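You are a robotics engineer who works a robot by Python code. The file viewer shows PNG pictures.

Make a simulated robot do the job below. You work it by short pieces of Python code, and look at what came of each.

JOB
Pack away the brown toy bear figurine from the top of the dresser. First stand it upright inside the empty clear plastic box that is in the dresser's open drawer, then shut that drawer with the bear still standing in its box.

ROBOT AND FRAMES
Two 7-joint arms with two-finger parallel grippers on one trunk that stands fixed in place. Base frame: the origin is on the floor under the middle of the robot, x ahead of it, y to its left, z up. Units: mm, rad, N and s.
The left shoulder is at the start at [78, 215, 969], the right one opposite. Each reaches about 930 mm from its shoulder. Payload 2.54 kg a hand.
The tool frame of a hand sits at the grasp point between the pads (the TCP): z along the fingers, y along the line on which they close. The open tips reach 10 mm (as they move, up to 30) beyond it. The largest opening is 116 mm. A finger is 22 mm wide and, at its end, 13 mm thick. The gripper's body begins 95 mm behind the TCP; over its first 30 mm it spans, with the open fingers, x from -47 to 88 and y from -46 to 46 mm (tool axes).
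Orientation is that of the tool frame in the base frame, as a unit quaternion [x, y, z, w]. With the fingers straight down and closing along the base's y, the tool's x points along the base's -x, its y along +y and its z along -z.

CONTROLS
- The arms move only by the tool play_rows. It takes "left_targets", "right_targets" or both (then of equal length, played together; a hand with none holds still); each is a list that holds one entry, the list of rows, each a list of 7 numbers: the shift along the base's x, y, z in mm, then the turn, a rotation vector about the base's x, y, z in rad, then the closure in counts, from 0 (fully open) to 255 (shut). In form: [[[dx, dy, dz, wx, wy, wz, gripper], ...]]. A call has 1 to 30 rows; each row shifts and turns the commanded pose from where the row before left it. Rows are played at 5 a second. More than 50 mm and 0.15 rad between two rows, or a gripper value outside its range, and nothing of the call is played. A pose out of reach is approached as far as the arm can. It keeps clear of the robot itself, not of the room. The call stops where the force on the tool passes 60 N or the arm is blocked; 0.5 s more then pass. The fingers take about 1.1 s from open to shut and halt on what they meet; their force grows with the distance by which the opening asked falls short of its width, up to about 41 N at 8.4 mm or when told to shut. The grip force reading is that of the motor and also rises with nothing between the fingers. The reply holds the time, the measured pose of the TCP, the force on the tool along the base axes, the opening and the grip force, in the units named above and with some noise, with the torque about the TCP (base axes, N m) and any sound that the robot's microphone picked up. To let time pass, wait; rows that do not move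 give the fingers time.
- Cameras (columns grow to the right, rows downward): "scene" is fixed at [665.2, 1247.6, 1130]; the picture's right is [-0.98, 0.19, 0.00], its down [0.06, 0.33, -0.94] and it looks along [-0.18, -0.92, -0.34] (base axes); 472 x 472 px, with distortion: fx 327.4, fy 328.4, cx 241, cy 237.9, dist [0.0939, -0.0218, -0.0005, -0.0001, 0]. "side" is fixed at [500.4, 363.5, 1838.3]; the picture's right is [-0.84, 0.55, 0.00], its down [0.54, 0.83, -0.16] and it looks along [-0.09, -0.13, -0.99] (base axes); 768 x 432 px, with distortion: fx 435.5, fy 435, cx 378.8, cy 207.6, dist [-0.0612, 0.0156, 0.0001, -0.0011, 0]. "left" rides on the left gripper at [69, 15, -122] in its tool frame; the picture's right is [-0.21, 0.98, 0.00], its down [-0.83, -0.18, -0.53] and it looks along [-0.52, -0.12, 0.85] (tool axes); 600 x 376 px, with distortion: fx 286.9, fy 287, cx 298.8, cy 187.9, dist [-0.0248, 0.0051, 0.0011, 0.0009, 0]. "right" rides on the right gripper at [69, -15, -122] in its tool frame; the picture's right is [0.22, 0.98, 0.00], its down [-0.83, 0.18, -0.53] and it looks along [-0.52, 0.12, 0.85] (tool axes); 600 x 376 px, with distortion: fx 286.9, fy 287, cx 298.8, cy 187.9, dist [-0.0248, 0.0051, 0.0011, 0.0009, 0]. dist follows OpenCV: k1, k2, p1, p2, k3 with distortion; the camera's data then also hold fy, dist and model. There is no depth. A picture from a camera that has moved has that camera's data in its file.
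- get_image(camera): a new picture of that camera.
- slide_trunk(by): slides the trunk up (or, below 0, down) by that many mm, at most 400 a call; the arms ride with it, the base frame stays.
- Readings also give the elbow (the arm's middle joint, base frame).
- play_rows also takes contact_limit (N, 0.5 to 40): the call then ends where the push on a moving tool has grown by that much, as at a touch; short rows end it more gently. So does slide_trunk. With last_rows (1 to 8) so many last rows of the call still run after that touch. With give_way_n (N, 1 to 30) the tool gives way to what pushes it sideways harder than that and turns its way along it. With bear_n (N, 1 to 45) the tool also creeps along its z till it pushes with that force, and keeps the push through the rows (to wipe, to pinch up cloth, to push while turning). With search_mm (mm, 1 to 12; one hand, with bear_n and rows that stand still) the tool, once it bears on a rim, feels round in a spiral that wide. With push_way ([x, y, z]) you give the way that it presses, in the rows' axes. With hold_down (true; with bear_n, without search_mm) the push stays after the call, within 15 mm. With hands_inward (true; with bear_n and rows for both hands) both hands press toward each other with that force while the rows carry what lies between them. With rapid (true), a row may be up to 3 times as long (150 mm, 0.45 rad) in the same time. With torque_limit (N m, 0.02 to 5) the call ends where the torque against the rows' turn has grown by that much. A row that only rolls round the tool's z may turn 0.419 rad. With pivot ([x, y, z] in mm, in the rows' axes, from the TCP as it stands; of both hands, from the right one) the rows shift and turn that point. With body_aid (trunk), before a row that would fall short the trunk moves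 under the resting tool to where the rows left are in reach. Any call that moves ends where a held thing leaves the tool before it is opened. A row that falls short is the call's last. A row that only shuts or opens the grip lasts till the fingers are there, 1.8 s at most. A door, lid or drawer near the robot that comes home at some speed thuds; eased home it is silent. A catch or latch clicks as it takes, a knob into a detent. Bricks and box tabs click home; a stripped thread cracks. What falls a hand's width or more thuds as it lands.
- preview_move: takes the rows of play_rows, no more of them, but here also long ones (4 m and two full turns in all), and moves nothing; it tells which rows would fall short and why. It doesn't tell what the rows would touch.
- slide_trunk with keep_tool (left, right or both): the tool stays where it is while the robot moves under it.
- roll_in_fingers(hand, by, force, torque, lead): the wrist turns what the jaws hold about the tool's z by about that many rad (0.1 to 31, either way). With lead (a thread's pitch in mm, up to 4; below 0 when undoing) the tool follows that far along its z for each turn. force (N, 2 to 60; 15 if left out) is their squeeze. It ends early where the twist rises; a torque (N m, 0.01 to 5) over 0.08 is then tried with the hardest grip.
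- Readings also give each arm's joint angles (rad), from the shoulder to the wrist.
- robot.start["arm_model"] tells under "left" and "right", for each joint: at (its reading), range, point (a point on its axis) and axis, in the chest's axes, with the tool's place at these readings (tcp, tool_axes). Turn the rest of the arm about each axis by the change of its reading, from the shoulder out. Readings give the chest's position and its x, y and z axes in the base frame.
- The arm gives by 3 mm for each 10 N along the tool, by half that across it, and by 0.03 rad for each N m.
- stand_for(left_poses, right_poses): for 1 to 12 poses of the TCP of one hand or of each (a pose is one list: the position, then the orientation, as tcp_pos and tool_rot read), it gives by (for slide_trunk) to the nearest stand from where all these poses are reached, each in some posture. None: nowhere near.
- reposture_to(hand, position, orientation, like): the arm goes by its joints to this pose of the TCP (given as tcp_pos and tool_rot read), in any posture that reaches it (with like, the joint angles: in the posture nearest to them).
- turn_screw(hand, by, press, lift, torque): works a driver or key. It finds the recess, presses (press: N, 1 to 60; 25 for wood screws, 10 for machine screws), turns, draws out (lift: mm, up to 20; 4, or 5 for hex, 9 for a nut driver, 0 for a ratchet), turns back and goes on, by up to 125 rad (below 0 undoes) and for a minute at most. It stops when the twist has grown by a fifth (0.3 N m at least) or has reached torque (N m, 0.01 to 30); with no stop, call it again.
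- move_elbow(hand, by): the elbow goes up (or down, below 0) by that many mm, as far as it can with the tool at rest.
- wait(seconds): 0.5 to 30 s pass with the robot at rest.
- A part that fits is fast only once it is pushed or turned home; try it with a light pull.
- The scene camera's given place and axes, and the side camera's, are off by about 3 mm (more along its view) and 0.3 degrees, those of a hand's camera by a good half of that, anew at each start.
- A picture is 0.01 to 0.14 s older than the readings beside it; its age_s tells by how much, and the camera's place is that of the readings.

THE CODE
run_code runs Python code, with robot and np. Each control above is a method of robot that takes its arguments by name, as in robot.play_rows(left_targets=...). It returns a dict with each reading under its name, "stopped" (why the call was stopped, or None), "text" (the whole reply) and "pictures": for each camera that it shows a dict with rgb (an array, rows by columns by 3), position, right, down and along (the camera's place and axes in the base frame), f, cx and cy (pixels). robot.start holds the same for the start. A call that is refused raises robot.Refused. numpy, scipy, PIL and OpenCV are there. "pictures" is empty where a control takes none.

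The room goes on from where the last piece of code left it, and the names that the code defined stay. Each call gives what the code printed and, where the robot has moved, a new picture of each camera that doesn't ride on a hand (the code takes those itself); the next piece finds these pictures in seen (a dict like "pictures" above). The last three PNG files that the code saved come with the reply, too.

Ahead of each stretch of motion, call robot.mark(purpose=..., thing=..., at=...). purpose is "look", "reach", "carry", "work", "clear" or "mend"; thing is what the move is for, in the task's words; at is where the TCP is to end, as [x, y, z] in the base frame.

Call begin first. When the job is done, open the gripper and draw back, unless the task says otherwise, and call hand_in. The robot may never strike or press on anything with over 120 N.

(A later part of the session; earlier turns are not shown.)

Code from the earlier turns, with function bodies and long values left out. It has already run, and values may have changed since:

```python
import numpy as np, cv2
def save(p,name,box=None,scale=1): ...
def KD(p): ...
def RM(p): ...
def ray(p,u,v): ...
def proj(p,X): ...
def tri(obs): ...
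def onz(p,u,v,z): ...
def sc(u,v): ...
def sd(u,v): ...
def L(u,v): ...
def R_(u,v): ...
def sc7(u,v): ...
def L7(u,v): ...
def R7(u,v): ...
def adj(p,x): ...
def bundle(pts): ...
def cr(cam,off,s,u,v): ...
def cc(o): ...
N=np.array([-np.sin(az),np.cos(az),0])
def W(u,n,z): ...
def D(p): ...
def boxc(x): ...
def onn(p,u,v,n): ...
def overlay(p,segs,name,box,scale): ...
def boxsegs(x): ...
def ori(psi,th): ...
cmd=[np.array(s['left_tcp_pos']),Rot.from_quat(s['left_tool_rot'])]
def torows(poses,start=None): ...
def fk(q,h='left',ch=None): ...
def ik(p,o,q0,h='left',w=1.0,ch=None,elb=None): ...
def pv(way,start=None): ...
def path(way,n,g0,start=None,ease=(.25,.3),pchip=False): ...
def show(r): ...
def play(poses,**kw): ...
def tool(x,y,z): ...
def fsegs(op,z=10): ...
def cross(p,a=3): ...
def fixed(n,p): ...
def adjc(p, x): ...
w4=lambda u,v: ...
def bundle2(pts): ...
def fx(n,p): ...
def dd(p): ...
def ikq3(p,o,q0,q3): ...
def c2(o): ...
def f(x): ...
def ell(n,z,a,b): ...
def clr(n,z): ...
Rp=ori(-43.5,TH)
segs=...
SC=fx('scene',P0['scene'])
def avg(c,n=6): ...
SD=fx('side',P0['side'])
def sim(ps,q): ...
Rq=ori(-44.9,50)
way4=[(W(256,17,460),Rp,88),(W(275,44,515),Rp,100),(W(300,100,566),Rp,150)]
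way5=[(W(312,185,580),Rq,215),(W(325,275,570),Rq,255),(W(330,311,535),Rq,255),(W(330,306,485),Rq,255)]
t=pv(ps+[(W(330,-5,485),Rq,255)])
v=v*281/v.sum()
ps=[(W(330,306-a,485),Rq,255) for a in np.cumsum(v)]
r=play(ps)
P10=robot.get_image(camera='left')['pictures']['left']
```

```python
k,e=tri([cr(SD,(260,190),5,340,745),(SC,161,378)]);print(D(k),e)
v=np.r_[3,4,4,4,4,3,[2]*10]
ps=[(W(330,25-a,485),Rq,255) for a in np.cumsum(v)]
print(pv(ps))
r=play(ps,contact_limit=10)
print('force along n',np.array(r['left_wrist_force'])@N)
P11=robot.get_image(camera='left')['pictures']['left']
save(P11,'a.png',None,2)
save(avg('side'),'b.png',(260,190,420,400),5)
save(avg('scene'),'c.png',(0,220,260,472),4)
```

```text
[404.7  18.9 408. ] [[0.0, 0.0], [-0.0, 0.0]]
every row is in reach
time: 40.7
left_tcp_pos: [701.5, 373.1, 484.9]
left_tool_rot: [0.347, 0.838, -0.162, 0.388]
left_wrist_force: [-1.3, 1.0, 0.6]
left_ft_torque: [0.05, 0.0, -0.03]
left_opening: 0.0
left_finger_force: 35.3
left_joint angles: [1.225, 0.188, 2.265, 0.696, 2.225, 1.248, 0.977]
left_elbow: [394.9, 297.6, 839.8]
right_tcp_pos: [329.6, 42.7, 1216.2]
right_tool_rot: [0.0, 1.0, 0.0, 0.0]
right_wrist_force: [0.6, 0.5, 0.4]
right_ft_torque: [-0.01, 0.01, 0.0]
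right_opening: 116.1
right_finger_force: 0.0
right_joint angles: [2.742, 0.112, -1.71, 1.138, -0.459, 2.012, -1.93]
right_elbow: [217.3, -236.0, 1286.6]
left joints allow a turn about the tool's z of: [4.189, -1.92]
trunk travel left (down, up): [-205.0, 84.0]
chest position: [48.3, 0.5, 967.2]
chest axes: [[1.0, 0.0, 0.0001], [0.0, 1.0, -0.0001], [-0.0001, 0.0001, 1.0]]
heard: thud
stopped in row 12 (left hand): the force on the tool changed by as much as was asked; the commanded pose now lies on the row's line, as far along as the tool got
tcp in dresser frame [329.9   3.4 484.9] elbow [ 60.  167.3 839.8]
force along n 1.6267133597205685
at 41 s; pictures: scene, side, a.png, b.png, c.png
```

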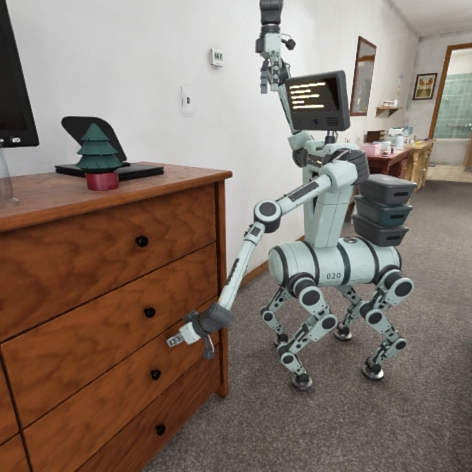

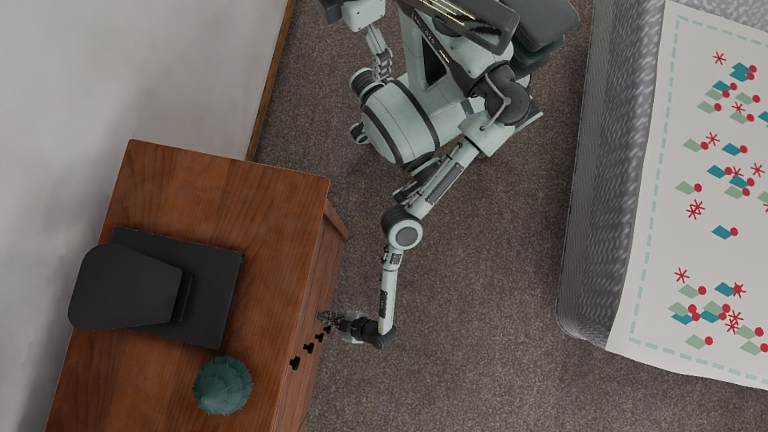

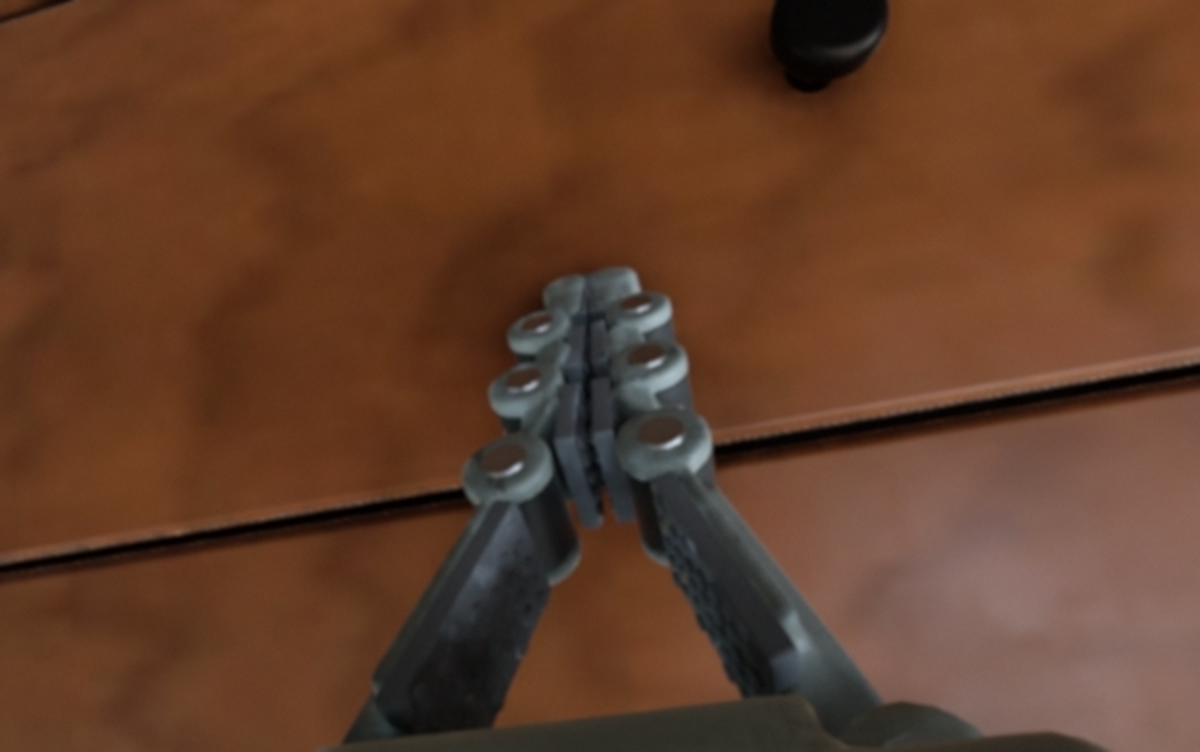

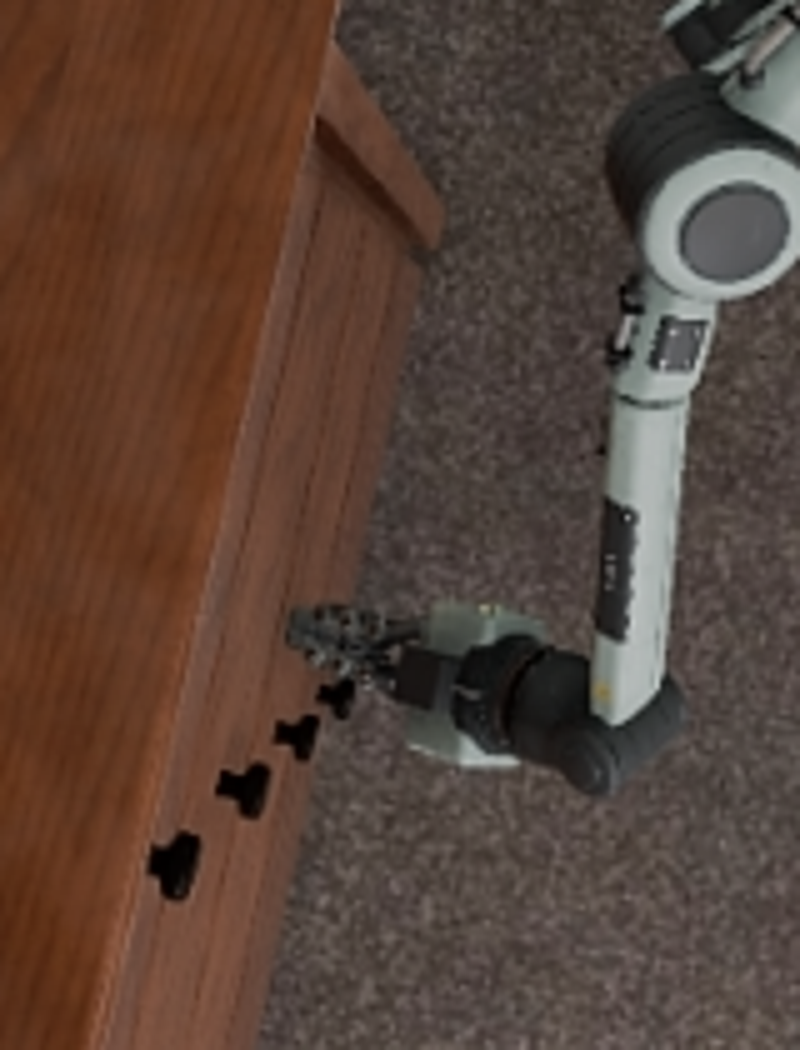

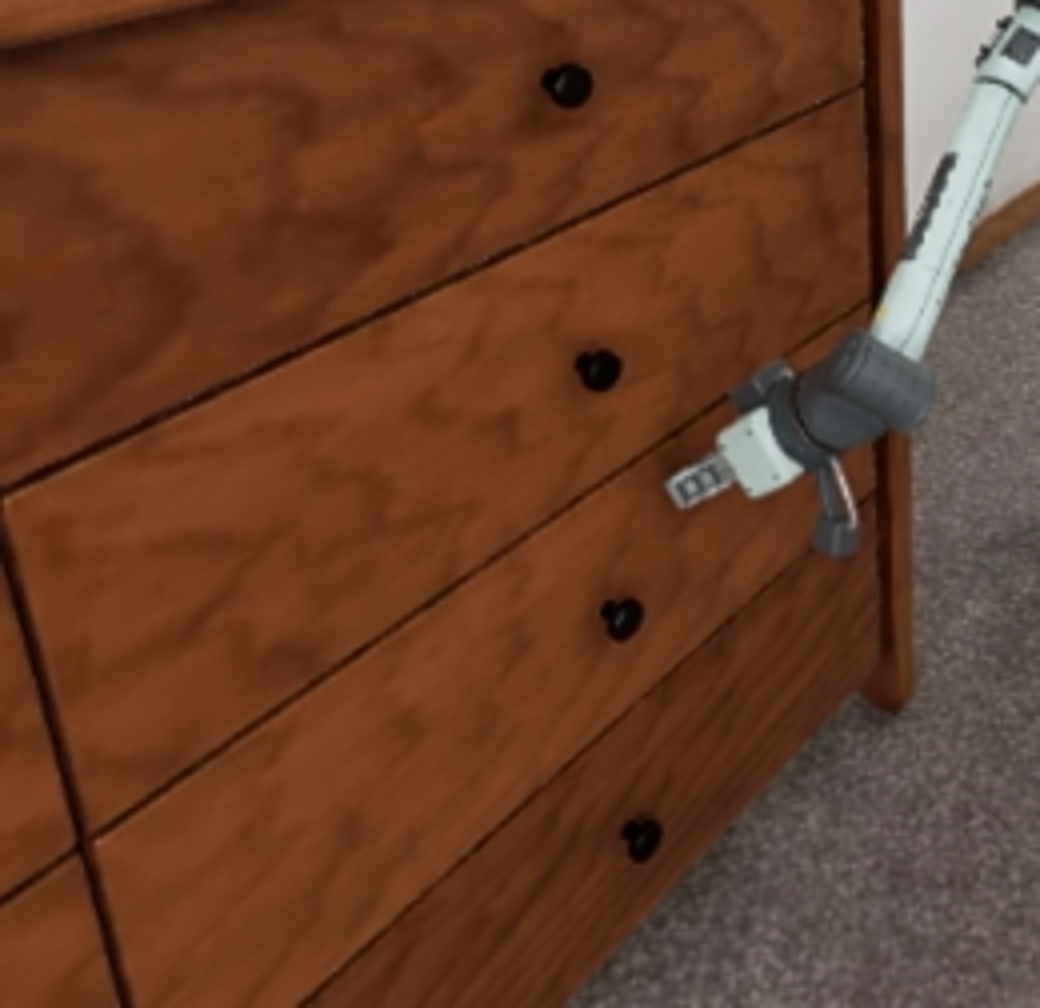

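```python
way6=[(W(325,45,500),Rq,255),(W(300,150,550),Rq,0)]
ps=path(way6,11,255,pchip=True,ease=(.3,.4))
t=pv(ps);print(t)
if t.startswith('every'):
    robot.mark(purpose='clear',thing="dresser's drawer",at=way6[-1][0].tolist())
    r=play(ps)
    P12=robot.get_image(camera='left')['pictures']['left']
    save(P12,'a.png',None,2)
    A=avg('side');B=avg('scene')
    ks=sum([cross(W(404,-4.5,z),8) for z in (832,620,408,196)],[])
    overlay(fx('side',A),ks,'b.png',(260,280,380,400),8)
    save(B,'c.png',None,2.2)
```

```text
every row is in reach
time: 43.2
left_tcp_pos: [578.5, 454.4, 551.2]
left_tool_rot: [0.344, 0.838, -0.16, 0.393]
left_wrist_force: [0.2, 0.1, -0.5]
left_ft_torque: [-0.01, 0.0, -0.01]
left_opening: 115.5
left_finger_force: 0.1
left_joint angles: [1.358, 0.19, 2.149, 1.232, 2.234, 1.642, 0.698]
left_elbow: [410.7, 295.3, 888.3]
right_tcp_pos: [329.6, 42.7, 1216.1]
right_tool_rot: [0.0, 1.0, 0.0, 0.0]
right_wrist_force: [-0.8, -0.4, 0.2]
right_ft_torque: [-0.01, 0.01, 0.01]
right_opening: 116.1
right_finger_force: 0.0
right_joint angles: [2.74, 0.112, -1.71, 1.138, -0.459, 2.012, -1.93]
right_elbow: [214.6, -232.6, 1289.0]
left joints allow a turn about the tool's z of: [4.014, -2.443]
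trunk travel left (down, up): [-205.0, 84.0]
chest position: [48.3, 0.4, 967.4]
chest axes: [[1.0, 0.0, 0.0], [0.0, 1.0, 0.0], [0.0, 0.0, 1.0]]
tcp in dresser frame [300.7 147.9 551.2] elbow [ 69.6 154.5 888.3]
at 43 s; pictures: scene, side, a.png, b.png, c.png
```

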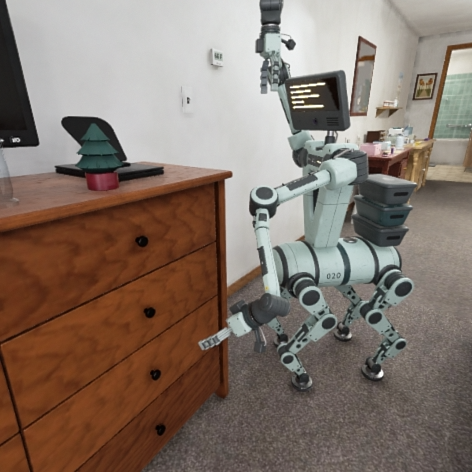

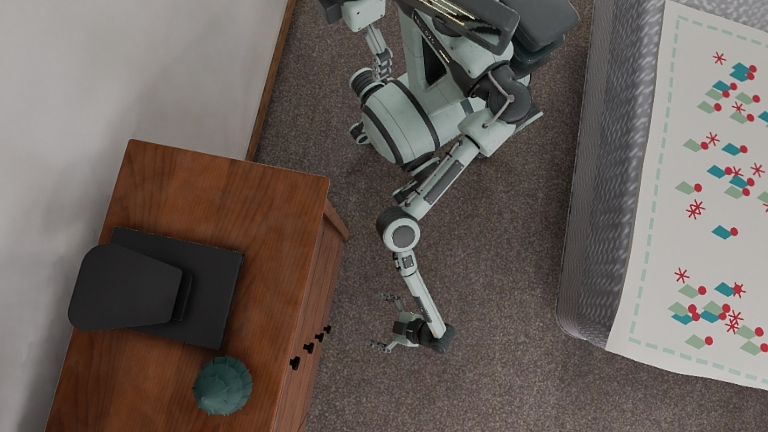

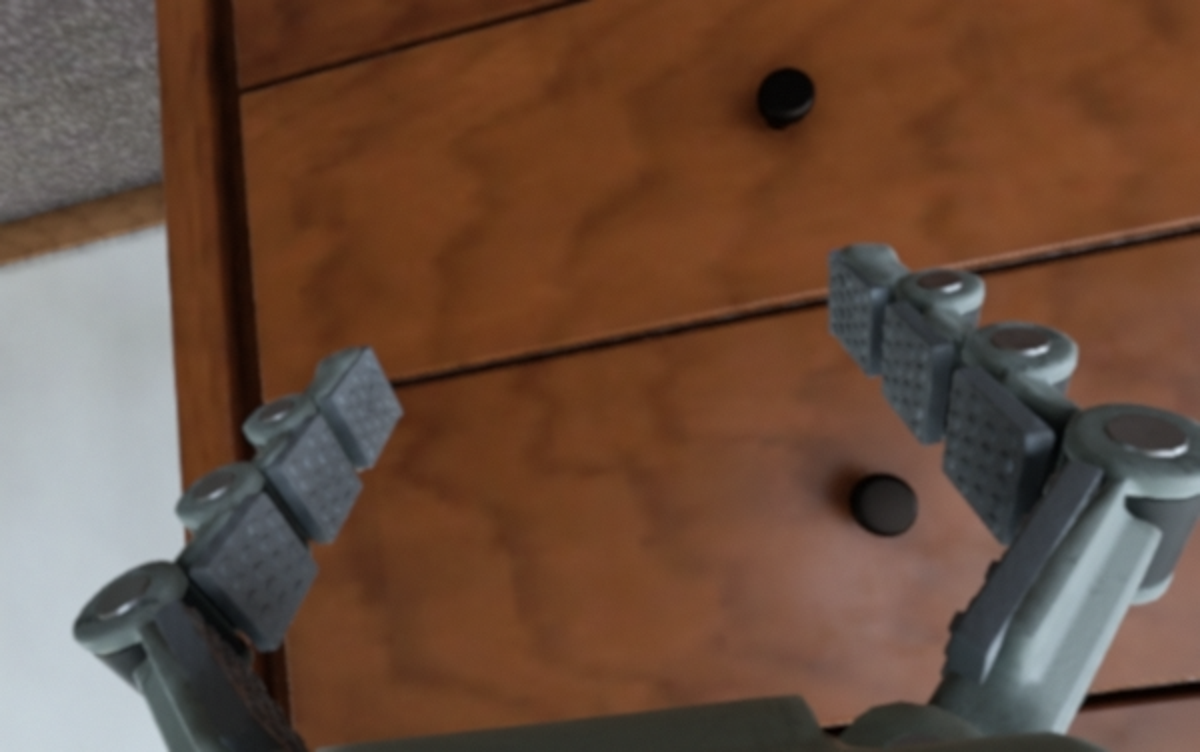

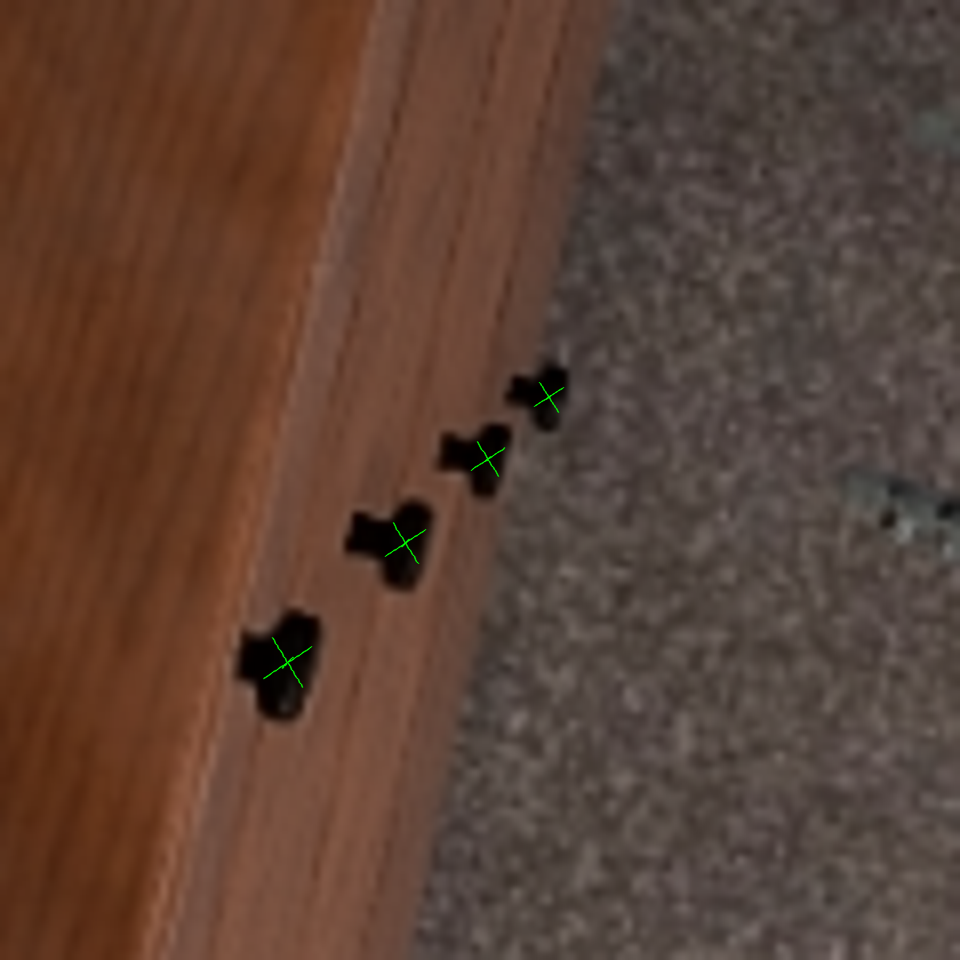

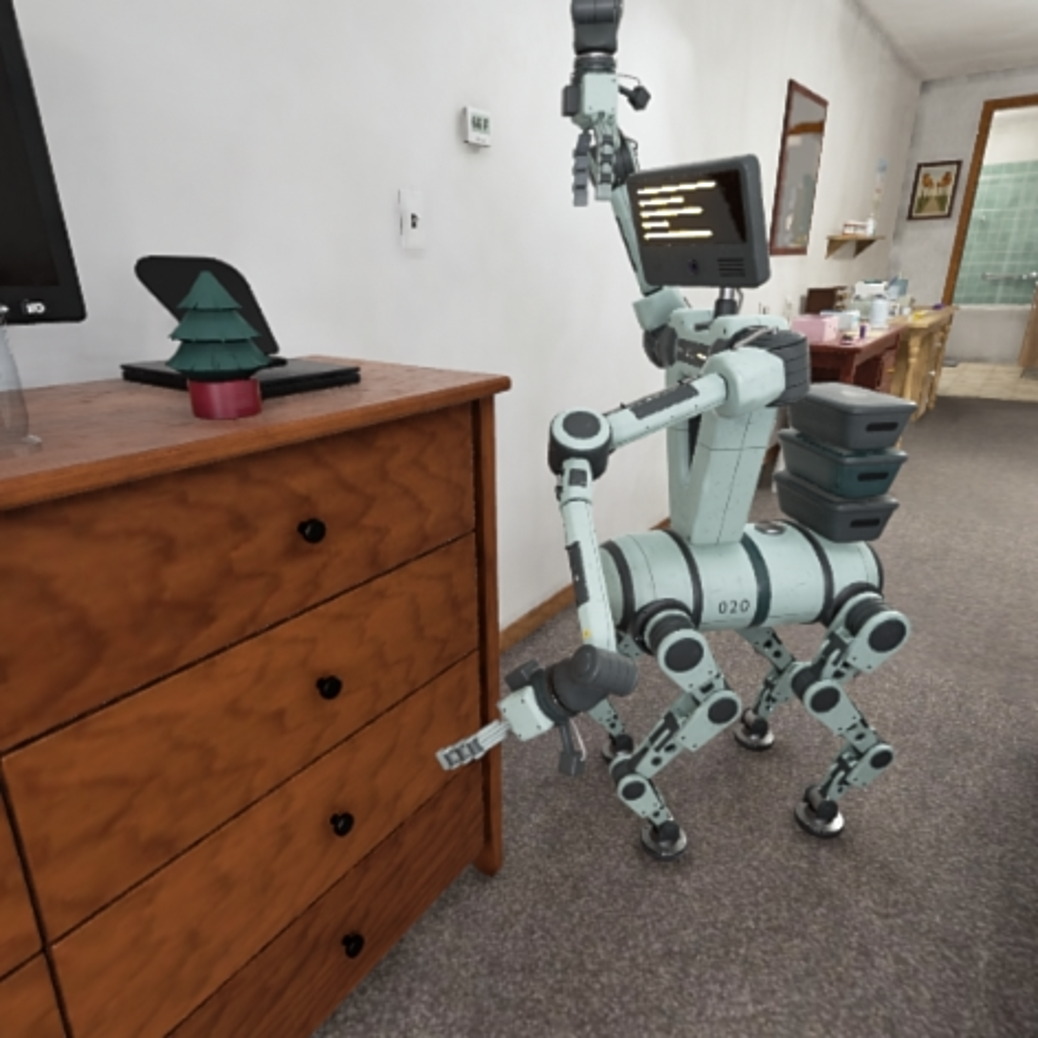

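Request:
hand_in()

```text
Handed in.
```

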